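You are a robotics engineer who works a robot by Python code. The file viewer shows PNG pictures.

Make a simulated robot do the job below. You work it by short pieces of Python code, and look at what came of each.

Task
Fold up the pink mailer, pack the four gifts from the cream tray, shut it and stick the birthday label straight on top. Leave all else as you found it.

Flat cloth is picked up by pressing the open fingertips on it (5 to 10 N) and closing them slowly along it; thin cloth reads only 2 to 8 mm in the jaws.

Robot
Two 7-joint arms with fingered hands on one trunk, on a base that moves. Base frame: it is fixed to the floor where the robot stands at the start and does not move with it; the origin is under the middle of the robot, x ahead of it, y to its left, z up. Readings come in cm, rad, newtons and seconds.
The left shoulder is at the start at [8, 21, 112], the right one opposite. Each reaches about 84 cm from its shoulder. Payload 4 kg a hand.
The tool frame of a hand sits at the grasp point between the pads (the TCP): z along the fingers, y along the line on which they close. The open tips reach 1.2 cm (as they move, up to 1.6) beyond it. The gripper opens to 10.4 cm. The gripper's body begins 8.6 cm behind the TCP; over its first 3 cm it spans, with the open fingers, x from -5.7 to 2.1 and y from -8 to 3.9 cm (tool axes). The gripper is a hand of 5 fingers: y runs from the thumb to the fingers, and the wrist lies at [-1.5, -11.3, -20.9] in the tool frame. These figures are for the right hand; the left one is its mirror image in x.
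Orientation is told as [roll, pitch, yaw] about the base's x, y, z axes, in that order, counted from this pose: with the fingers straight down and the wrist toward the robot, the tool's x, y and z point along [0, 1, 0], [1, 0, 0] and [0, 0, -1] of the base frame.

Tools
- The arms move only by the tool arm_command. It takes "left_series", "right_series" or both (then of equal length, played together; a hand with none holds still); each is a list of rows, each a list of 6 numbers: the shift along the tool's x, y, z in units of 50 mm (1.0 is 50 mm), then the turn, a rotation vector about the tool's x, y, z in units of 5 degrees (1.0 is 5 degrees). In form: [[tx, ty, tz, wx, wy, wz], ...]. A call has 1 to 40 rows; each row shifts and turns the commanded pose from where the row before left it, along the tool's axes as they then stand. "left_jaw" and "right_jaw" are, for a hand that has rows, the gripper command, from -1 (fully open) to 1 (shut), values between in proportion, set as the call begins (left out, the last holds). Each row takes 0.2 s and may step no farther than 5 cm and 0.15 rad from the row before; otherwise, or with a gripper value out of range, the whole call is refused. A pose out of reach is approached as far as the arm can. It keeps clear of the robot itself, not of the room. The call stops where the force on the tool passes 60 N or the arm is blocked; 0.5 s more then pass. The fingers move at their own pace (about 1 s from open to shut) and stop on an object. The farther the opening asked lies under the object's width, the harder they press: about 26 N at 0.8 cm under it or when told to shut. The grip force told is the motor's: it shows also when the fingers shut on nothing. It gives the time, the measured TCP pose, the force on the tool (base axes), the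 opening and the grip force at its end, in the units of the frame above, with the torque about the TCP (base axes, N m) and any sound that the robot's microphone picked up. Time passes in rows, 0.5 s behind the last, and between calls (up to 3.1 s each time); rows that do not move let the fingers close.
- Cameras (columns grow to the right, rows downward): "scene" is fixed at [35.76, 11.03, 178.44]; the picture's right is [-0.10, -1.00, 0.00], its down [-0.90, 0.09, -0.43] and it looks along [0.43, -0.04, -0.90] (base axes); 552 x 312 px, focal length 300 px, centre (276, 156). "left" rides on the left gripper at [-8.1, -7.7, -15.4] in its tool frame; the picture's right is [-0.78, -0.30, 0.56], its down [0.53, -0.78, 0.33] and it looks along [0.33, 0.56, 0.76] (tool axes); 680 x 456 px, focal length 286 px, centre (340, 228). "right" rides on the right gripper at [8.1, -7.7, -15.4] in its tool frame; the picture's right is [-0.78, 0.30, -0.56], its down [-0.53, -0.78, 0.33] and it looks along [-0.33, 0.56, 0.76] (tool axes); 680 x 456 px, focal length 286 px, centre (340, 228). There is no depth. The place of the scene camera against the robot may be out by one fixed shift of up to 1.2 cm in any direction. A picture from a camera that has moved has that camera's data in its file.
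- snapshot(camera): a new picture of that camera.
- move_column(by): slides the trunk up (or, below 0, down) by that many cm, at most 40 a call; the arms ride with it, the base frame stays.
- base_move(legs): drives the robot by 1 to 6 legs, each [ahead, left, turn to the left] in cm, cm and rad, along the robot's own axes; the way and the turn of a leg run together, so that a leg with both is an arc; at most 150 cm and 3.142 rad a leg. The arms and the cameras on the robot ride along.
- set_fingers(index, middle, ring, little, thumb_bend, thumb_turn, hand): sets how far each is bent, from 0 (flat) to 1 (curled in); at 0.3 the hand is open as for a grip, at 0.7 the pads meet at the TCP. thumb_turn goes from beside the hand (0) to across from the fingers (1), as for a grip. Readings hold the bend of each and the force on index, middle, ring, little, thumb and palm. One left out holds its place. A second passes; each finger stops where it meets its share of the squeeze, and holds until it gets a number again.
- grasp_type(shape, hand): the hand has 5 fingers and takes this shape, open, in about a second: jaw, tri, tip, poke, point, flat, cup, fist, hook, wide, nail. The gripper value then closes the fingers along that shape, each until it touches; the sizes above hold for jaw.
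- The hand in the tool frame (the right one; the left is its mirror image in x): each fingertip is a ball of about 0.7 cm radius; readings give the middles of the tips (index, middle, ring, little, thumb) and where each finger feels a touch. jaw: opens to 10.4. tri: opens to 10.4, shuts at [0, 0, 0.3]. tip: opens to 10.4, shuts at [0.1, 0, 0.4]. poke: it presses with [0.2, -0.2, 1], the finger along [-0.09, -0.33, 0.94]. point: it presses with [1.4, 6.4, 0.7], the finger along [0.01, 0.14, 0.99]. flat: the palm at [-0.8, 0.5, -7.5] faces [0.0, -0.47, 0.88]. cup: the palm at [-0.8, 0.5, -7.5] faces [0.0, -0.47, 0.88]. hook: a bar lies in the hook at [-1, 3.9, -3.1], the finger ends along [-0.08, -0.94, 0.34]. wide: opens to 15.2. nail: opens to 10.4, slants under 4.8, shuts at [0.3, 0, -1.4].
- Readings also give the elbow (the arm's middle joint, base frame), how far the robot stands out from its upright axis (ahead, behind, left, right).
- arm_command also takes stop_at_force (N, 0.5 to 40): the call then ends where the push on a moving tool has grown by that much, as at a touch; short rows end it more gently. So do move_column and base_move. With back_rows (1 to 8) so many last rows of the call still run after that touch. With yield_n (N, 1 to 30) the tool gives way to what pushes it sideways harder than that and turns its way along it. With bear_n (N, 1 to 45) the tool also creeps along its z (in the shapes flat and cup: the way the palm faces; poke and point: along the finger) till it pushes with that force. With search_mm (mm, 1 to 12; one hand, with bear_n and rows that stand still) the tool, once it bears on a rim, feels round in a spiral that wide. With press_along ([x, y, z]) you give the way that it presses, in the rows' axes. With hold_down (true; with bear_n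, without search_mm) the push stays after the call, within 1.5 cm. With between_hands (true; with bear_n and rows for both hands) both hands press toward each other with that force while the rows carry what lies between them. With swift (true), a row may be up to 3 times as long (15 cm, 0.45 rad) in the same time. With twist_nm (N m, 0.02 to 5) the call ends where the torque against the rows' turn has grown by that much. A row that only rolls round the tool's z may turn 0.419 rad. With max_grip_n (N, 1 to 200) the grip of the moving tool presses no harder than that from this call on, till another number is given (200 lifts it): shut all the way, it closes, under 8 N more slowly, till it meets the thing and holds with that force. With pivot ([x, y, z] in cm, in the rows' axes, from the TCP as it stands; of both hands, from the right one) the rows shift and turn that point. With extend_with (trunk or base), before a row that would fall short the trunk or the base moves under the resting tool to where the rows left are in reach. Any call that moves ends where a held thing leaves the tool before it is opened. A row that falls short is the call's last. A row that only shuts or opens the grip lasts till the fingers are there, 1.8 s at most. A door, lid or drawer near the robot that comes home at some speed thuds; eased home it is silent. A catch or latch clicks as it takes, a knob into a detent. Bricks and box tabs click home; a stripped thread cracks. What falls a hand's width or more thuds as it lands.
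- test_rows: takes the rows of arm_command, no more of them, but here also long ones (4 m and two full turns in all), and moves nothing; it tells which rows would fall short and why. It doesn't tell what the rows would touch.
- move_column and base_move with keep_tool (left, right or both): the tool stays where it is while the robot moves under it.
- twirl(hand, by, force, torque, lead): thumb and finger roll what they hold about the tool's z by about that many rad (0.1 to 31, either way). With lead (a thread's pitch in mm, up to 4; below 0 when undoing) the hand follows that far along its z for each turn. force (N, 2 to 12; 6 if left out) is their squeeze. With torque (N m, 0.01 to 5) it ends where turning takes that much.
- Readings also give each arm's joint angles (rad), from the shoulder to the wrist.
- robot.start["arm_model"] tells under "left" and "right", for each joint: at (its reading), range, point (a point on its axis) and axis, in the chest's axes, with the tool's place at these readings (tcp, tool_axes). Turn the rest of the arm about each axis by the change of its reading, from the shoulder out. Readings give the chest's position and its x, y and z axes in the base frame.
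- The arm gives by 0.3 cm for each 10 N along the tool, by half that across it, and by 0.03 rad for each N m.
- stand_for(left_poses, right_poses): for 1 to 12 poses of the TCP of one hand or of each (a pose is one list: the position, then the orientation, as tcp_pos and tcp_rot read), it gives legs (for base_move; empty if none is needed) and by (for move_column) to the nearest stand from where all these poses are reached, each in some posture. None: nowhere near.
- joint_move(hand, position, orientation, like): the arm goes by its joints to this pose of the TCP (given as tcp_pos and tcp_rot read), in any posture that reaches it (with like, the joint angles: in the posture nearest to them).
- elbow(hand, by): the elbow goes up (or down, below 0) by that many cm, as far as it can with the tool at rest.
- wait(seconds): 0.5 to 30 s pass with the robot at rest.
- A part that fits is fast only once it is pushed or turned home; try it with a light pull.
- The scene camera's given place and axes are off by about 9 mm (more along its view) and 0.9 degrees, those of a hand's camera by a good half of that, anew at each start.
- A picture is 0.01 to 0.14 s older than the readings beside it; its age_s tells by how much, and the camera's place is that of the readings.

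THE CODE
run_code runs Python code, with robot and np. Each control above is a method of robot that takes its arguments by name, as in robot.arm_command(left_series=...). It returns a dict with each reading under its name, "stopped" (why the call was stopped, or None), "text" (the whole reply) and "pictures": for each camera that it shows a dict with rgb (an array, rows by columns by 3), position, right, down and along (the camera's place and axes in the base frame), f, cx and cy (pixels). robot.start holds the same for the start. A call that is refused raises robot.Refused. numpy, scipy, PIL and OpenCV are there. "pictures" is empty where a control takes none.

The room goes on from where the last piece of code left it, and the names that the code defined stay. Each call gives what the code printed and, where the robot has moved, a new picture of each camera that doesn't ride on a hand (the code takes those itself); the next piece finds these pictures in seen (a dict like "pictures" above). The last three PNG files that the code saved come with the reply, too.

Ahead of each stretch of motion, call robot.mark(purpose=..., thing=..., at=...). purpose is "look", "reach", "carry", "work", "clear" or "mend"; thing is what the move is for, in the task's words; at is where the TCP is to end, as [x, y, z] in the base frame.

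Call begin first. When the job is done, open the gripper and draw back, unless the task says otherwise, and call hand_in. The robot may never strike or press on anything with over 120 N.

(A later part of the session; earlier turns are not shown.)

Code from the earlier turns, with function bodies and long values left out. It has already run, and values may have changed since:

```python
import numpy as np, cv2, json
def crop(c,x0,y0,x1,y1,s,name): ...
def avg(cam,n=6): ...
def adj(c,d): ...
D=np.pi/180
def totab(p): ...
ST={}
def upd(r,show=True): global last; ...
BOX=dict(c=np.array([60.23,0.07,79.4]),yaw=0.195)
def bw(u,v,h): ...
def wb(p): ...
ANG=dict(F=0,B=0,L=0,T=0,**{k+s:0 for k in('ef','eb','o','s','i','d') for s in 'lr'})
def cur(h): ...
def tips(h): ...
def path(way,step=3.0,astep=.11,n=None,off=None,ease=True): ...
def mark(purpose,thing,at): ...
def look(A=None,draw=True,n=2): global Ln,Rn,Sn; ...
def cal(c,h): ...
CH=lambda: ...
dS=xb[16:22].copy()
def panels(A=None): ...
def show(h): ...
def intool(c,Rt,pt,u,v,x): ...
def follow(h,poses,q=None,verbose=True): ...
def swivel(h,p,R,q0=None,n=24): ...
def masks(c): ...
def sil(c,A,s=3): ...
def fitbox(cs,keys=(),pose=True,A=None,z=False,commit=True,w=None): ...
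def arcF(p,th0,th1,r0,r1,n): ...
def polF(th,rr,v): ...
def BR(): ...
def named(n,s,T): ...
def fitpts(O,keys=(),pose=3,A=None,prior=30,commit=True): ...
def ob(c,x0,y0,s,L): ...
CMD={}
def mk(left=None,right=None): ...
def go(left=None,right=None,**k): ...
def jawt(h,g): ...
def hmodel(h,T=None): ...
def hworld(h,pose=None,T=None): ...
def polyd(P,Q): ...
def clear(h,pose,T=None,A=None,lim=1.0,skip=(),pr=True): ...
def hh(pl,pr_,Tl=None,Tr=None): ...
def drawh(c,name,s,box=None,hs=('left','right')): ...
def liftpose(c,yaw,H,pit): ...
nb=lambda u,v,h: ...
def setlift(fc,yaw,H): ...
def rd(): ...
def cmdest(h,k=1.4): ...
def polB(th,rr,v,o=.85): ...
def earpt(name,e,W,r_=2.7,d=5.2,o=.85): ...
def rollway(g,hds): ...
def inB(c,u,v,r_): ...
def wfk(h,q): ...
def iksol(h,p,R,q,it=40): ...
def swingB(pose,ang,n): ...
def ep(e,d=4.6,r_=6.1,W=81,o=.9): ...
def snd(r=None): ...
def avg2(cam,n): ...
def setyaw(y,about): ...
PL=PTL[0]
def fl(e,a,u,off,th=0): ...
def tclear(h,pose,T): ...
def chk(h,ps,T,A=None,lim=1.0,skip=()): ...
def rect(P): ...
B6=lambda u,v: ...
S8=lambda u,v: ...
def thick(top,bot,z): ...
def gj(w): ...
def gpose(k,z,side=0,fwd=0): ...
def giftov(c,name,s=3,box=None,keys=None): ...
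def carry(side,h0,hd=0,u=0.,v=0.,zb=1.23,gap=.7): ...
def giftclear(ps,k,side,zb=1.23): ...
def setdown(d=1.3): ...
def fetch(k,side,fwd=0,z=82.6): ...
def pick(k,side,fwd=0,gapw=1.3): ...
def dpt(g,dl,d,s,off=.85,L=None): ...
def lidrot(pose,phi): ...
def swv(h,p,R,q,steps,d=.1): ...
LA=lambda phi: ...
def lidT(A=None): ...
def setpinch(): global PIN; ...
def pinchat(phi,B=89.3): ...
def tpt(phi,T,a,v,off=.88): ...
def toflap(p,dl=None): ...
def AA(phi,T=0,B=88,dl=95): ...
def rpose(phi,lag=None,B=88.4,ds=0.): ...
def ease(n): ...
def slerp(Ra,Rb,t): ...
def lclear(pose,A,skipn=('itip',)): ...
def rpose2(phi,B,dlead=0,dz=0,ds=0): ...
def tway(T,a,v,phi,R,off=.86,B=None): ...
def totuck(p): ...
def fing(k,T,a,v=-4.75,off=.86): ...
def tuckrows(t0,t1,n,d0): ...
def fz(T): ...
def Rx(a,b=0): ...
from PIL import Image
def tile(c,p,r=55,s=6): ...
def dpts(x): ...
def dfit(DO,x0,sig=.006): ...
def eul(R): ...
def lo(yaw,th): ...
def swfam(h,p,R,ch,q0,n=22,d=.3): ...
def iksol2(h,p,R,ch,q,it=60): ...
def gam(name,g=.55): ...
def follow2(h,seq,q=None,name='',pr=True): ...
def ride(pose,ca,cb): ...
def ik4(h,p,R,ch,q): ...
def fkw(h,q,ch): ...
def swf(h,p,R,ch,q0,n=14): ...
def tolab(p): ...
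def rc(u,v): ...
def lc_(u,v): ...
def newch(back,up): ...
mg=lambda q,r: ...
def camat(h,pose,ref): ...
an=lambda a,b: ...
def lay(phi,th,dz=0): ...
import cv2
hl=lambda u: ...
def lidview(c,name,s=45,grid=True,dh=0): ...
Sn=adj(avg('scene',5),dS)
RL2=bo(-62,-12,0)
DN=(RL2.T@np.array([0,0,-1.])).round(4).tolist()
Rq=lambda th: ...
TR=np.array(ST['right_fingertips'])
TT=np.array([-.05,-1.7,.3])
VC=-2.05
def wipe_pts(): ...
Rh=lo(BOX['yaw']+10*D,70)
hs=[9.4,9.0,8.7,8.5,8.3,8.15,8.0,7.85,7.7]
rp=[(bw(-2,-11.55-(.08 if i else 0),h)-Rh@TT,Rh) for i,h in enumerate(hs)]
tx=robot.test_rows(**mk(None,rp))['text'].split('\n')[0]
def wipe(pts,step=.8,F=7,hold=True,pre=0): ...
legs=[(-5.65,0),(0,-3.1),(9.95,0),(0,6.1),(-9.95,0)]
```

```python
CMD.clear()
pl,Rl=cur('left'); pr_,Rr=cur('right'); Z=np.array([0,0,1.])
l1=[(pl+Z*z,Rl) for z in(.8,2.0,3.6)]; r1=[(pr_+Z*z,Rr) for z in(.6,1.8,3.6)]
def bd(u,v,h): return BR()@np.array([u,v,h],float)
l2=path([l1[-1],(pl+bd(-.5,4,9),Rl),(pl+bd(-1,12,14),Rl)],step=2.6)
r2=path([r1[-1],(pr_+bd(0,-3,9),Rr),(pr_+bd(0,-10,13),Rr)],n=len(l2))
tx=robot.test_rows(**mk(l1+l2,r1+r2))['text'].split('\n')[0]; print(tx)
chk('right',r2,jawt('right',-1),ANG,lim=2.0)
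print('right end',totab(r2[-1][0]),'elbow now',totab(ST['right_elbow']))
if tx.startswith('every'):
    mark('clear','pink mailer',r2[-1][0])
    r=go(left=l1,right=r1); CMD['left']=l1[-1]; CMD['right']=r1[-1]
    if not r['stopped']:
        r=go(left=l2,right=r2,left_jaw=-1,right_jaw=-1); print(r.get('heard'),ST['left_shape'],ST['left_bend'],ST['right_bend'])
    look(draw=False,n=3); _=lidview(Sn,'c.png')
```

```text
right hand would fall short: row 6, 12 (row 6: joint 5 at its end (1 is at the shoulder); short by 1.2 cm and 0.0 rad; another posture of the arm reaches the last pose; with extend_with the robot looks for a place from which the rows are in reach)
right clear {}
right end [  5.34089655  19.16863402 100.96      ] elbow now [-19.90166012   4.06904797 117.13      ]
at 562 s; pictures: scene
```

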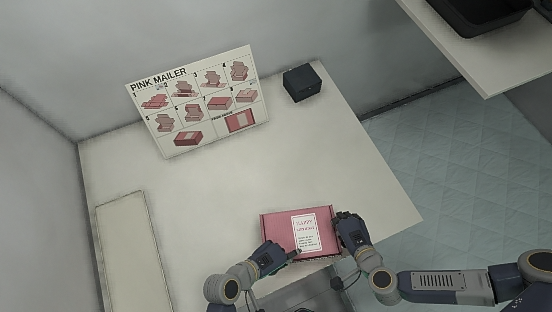

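```python
ok=None
for th,du,dv,dh in[(52,1,-10,11),(45,2,-10,11),(50,4,-11,10),(40,3,-10,10),(55,5,-12,8)]:
    Re=lo(BOX['yaw']+10*D,th)
    r1=[(pr_+Z*z,slerp(Rr,Re,s)) for z,s in((.6,0),(1.8,.06),(3.6,.18))]
    r2=path([r1[-1],(pr_+bd(du*.4,-3.5,dh*.72),slerp(Rr,Re,.6)),(pr_+bd(du,dv,dh),Re)],n=len(l2))
    tx=robot.test_rows(**mk(l1+l2,r1+r2))['text'].split('\n')[0]; print(th,du,dv,dh,tx[:120])
    if tx.startswith('every'): ok=True; break
if ok:
    chk('right',r2,jawt('right',-1),ANG,lim=2.0); chk('right',r1,TR,ANG,lim=2.0)
    worst=[c for x in r2[1:] for c in clear('right',x,jawt('right',-1),ANG,lim=.8,pr=False)]
    if not worst:
        mark('clear','pink mailer',r2[-1][0])
        r=go(left=l1,right=r1); CMD['left']=l1[-1]; CMD['right']=r1[-1]
        if not r['stopped']:
            r=go(left=l2,right=r2,left_jaw=-1,right_jaw=-1); print(r.get('heard'),ST['left_shape'],ST['left_bend'],ST['right_bend'])
        look(draw=False,n=3); _=lidview(Sn,'c.png')
```

```text
52 1 -10 11 every row is in reach
right clear {}
right clear {'L': (1.5, 'ttip', 0), 'efr': (1.8, 'ttip', 0), 'dr': (1.5, 'ttip', 0)}
t 563.8 stopped: None
left pos [46.14, 11.12, 87.69] rot [-0.003, -0.21, -1.031] F [-0.2, -0.2, -0.2] T [0.0, -0.01, 0.04] w 9.61 ff [0.1, 0.0, 0.1, 0.0, 0.0, 0.1]
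   q [-0.033, 0.309, -0.421, 1.52, 0.819, -1.285, -0.96] elbow [10.91, 28.24, 97.41] chest [4.58, 2.39, 126.29]
   box [-7.07  6.9   9.46] miss [-0.02 -0.18 -0.66] 0.019
right pos [53.44, -6.91, 90.77] rot [-0.002, -0.404, 0.221] F [-0.5, -0.5, 0.4] T [0.01, 0.01, 0.01] w 1.43 ff [0.0, 0.0, 0.1, 0.1, 0.1, 0.0]
   q [1.396, 1.257, -2.449, 2.11, 2.683, 1.059, -1.269] elbow [33.38, -39.62, 118.62] chest [4.58, 2.39, 126.29]
   box [ -0.64 -11.46  12.54] miss [ 0.12 -0.3  -0.79] 0.002
t 566.1 stopped: None
left pos [44.73, 23.16, 98.55] rot [-0.003, -0.21, -1.031] F [0.5, -0.6, 0.3] T [-0.02, -0.02, 0.07] w 9.61 ff [0.1, 0.1, 0.0, 0.1, 0.1, 0.0]
   q [0.187, 0.49, -0.283, 1.672, 0.972, -1.73, -0.946] elbow [14.35, 32.09, 98.6] chest [4.56, 2.41, 126.27]
   box [-7.9  19.   20.32] miss [ 0.14 -0.08 -0.2 ] 0.019
right pos [54.93, -16.66, 98.17] rot [0.003, -0.658, 0.222] F [-0.1, -0.3, 0.0] T [0.0, 0.01, 0.01] w 9.8 ff [0.0, 0.0, 0.1, 0.0, 0.0, 0.0]
   q [1.796, 1.515, -2.506, 2.15, 2.124, 0.81, -0.85] elbow [22.61, -44.01, 126.1] chest [4.56, 2.41, 126.27]
   box [  0.38 -21.27  19.94] miss [ 0.13 -0.11 -0.79] 0.006
None point [0.29, 1.0, 1.0, 1.0, 0.99, 0.87] [0.31, 0.3, 0.3, 0.33, 0.33, 0.97]
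at 566 s; pictures: scene, a.png, b.png, c.png
```

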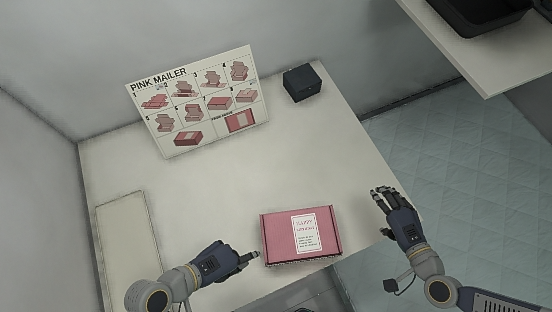

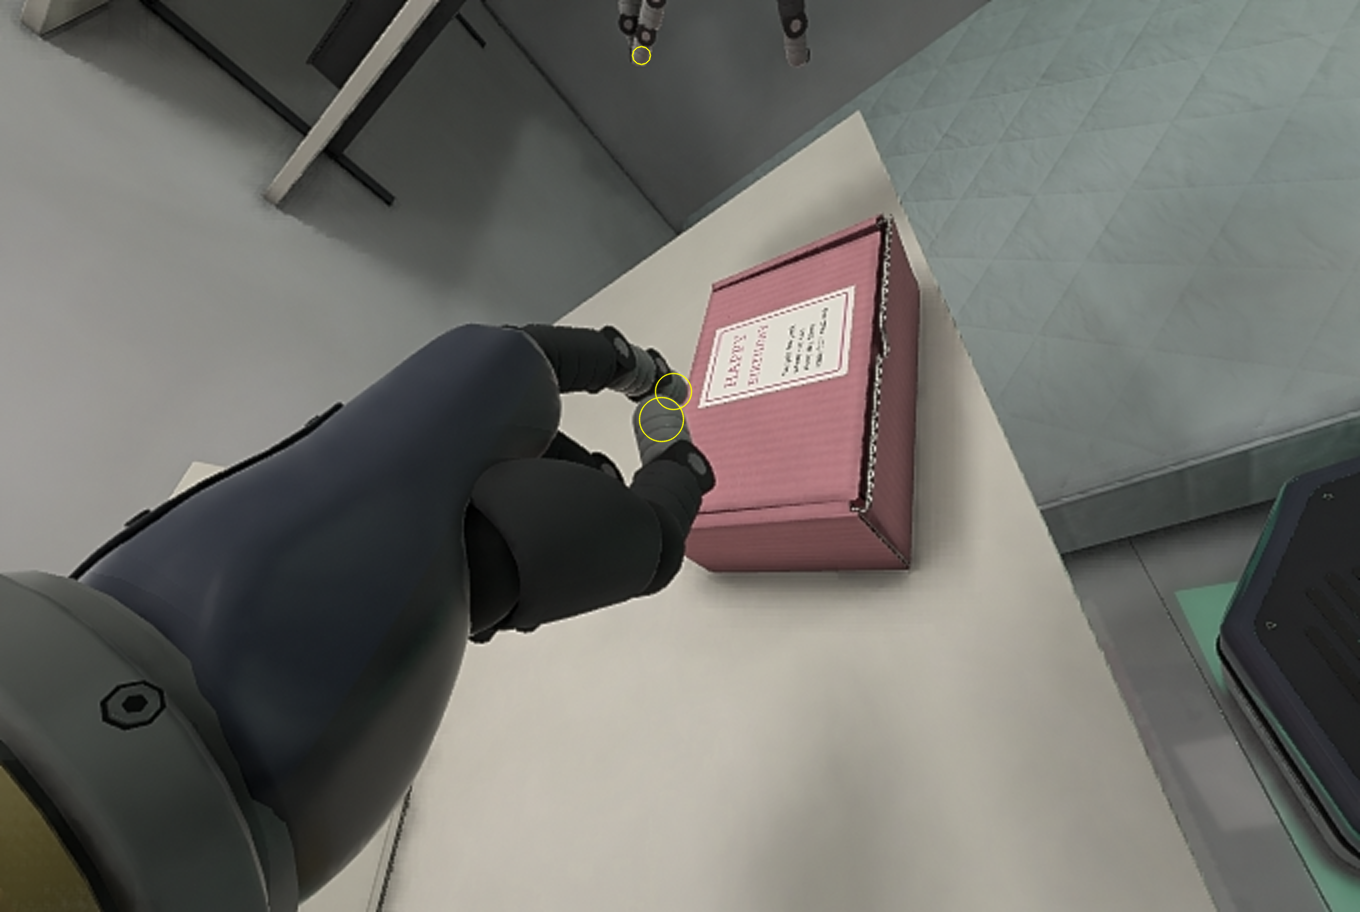

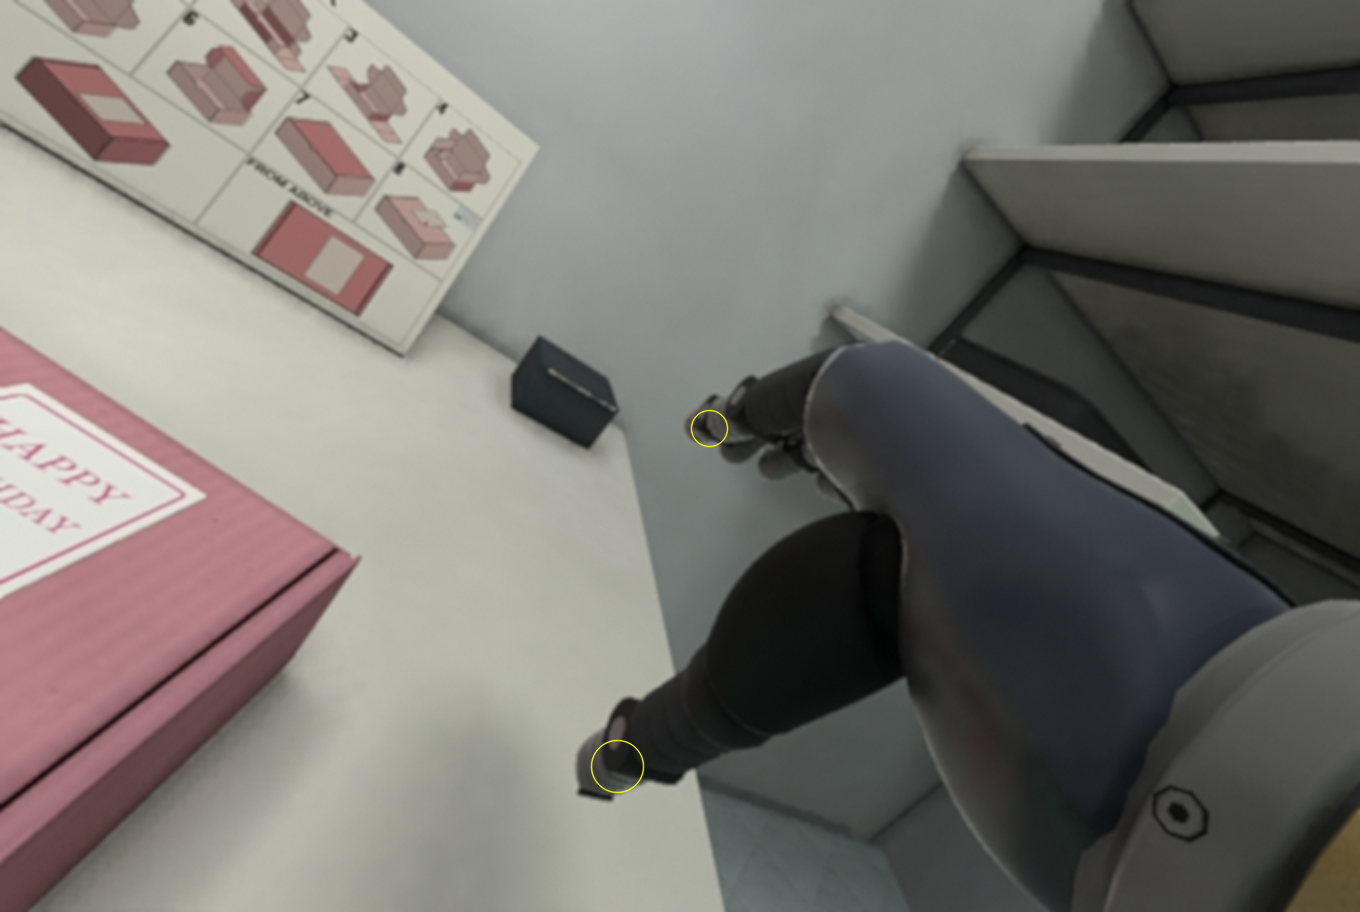

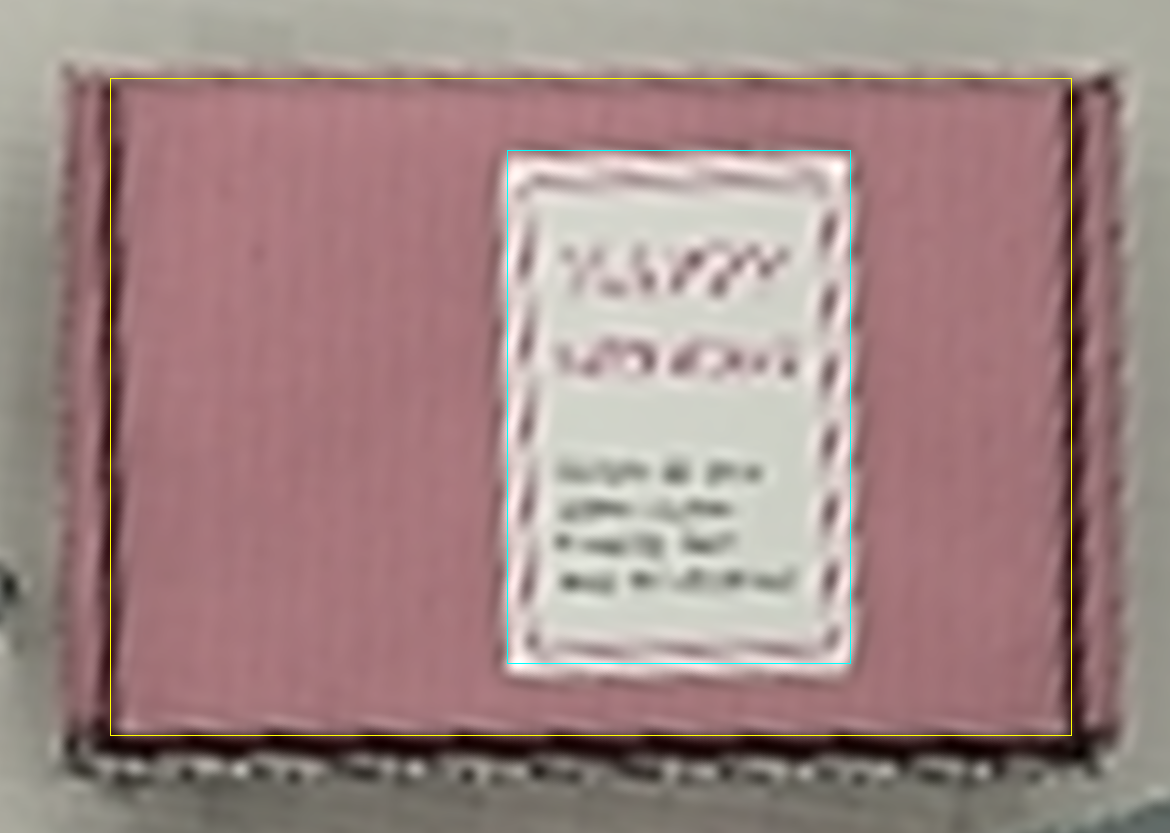

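```python
Ln=cal(avg('left',5),'left');Sn=adj(avg('scene',6),dS)
for nm,c in(('left',Ln),('scene',Sn)):
    im=lidview(c,'a.png' if nm=='left' else 'x.png',grid=False,dh=-.1).astype(float); g=im[...,1]
    sub=g[110:710,460:900]; m=(sub>(np.percentile(sub,10)+np.percentile(sub,80))/2).astype(np.uint8)
    cs,_=cv2.findContours(m,cv2.RETR_EXTERNAL,cv2.CHAIN_APPROX_NONE); cc=max(cs,key=cv2.contourArea)[:,0].astype(float)+[460,110]
    x0,y0=cc.min(0);x1,y1=cc.max(0); o=[]
    for sel,ax in(((cc[:,0]<x0+25)&(abs(cc[:,1]-(y0+y1)/2)<210),1),((cc[:,0]>x1-25)&(abs(cc[:,1]-(y0+y1)/2)<210),1),((cc[:,1]<y0+25)&(abs(cc[:,0]-(x0+x1)/2)<130),0),((cc[:,1]>y1-25)&(abs(cc[:,0]-(x0+x1)/2)<130),0)):
        k=np.polyfit(cc[sel,ax],cc[sel,1-ax],1)[0]; o.append(round(np.degrees(np.arctan(k))*(1 if ax else -1),1))
    print(nm,'centre u,v',round(9-(y0+y1)/90,2),round(13-(x0+x1)/90,2),'size',round((y1-y0)/45,1),round((x1-x0)/45,1),'edge angles',o)
s0=robot.start['pictures']['scene']['rgb']
Image.fromarray(np.vstack([s0,np.asarray(Sn['rgb'],np.uint8)])).resize((1104,1248),Image.BICUBIC).save('b.png')
crop(Ln,335,95,475,300,5,'c.png')
```

```text
left centre u,v -0.14 -2.0 size 11.7 7.8 edge angles [np.float64(-0.2), np.float64(-0.4), np.float64(0.4), np.float64(0.1)]
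scene centre u,v -0.19 -2.06 size 11.6 7.8 edge angles [np.float64(0.4), np.float64(0.2), np.float64(0.3), np.float64(0.5)]
at 566 s; pictures: x.png, b.png, c.png
```

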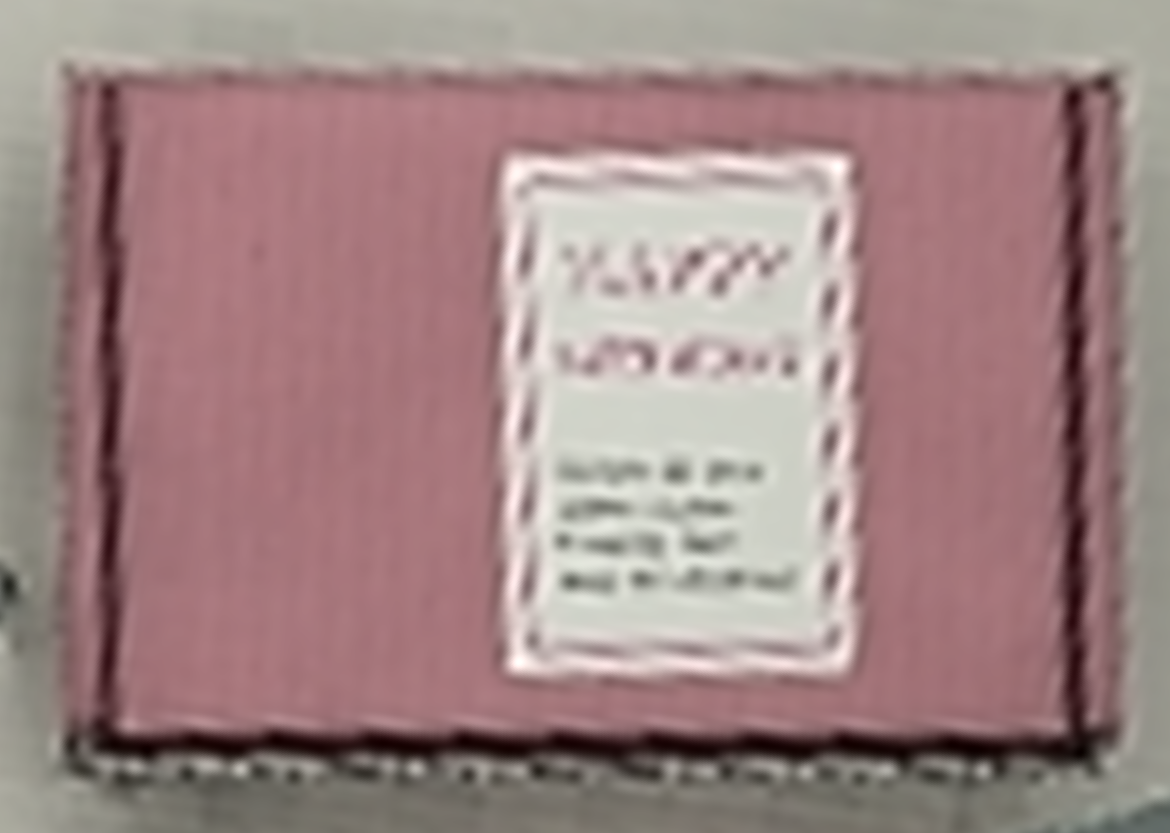

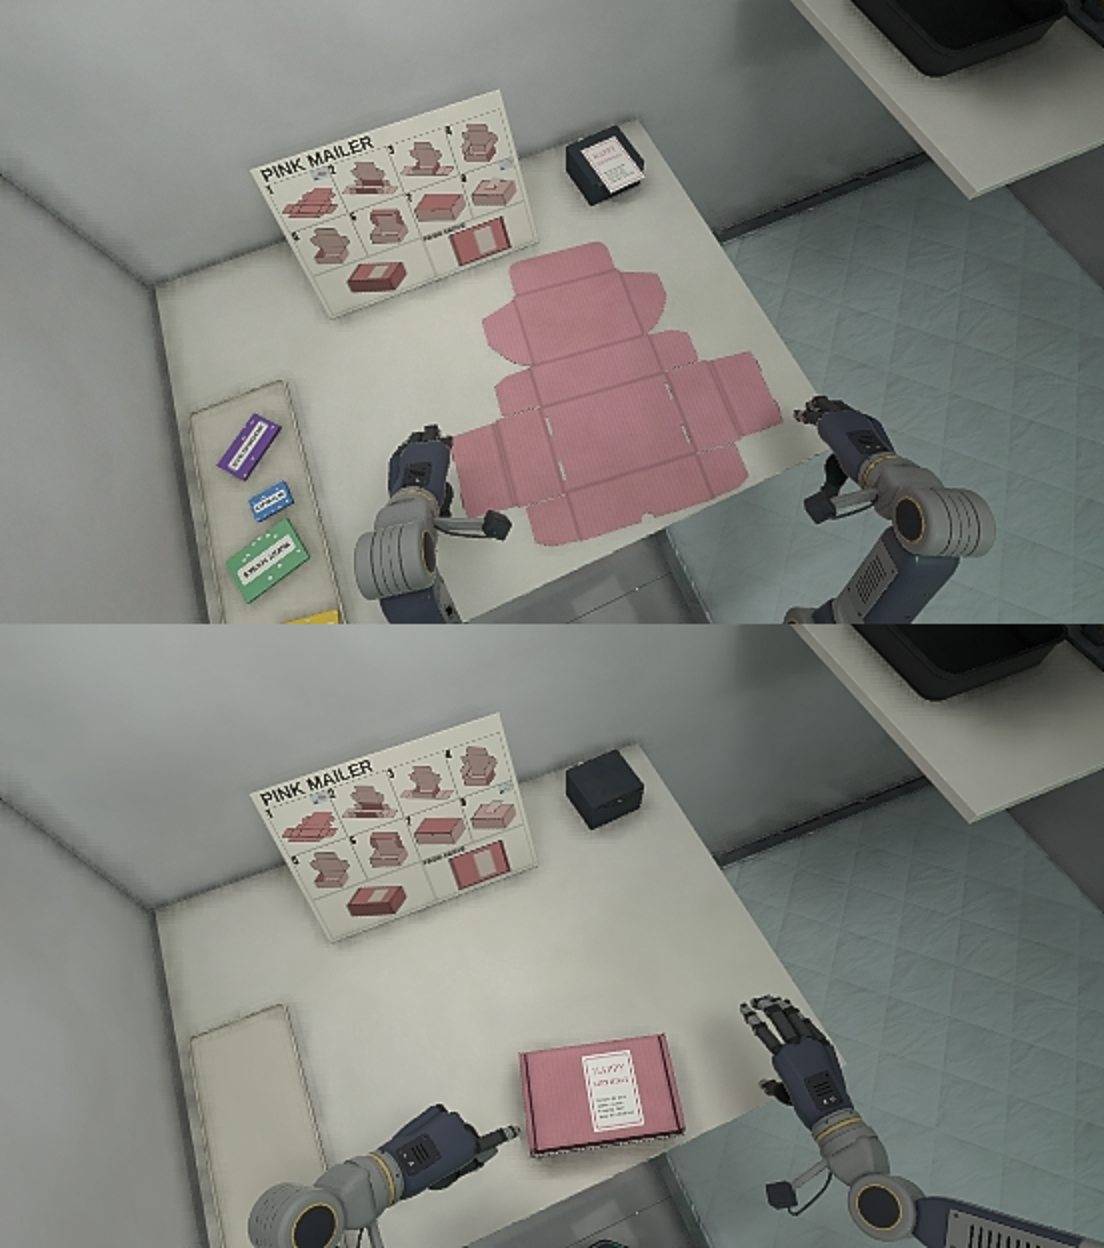

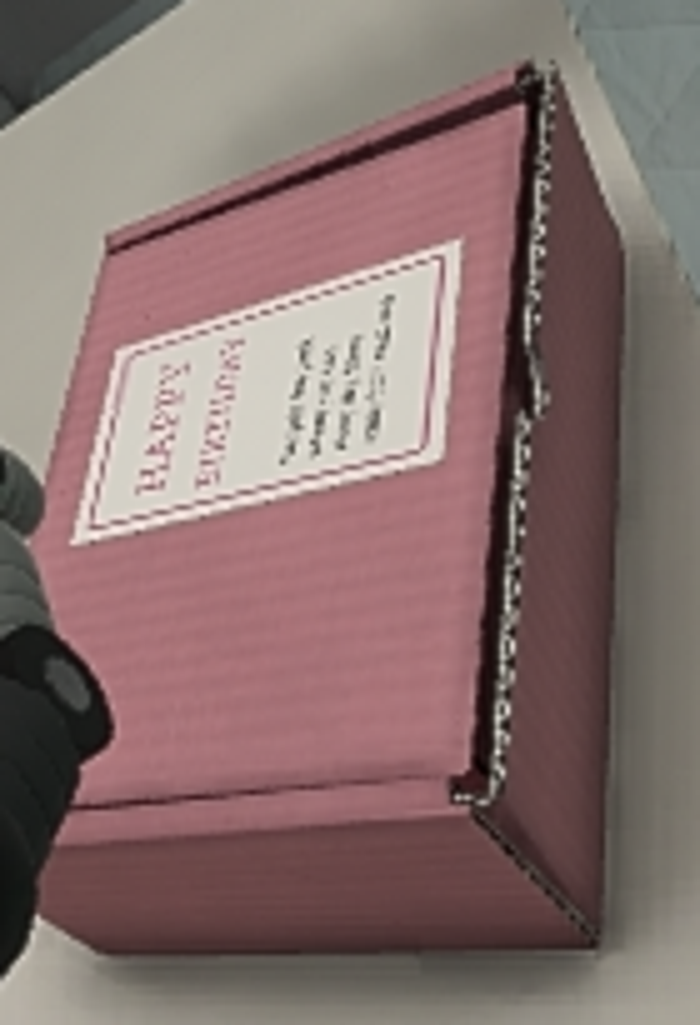

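```python
mark('clear','pink mailer',cur('left')[0])
r=upd(robot.grasp_type(shape='jaw',hand='left')); show('left'); show('right'); print(r.get('heard'),ST['stops so far'])
Sn=adj(avg('scene',4),dS); _=lidview(Sn,'c.png',grid=False)
```

```text
t 567.0 stopped: None
left pos [44.83, 23.07, 98.47] rot [-0.003, -0.21, -1.031] F [0.5, -0.6, 0.6] T [0.03, 0.01, 0.0] w 9.38 ff [0.0, 0.1, 0.0, 0.1, 0.0, 0.0]
   q [0.187, 0.49, -0.283, 1.672, 0.972, -1.728, -0.944] elbow [14.35, 32.09, 98.6] chest [4.55, 2.39, 126.27]
right pos [54.95, -16.71, 98.2] rot [0.001, -0.658, 0.222] F [-0.8, 0.3, -0.2] T [0.02, -0.03, -0.01] w 9.8 ff [0.0, 0.0, 0.1, 0.0, 0.0, 0.1]
   q [1.798, 1.515, -2.505, 2.15, 2.124, 0.808, -0.85] elbow [22.61, -43.77, 125.93] chest [4.55, 2.39, 126.27]
None 1, the hardest at 61 N
at 567 s; pictures: scene, c.png
```

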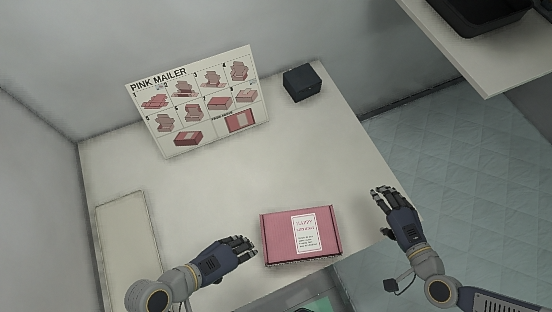

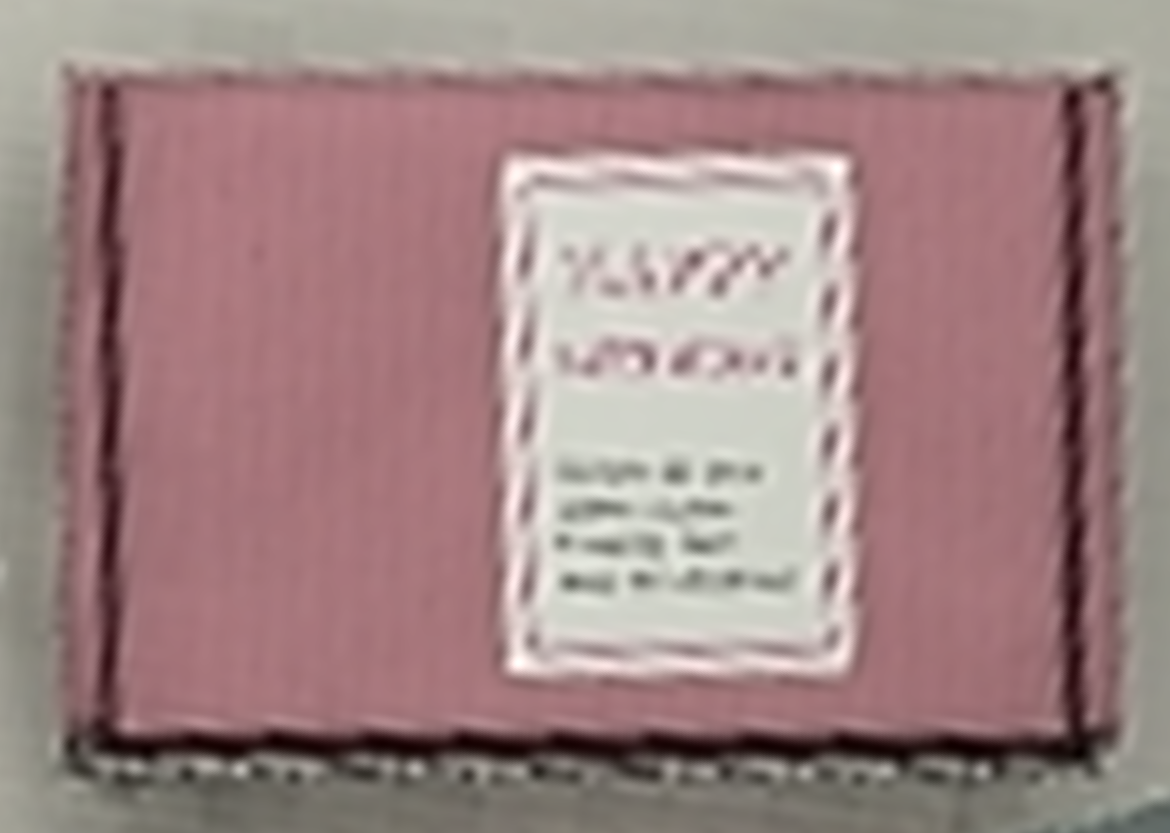

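Request:
hand_in()

```text
Handed in.
```

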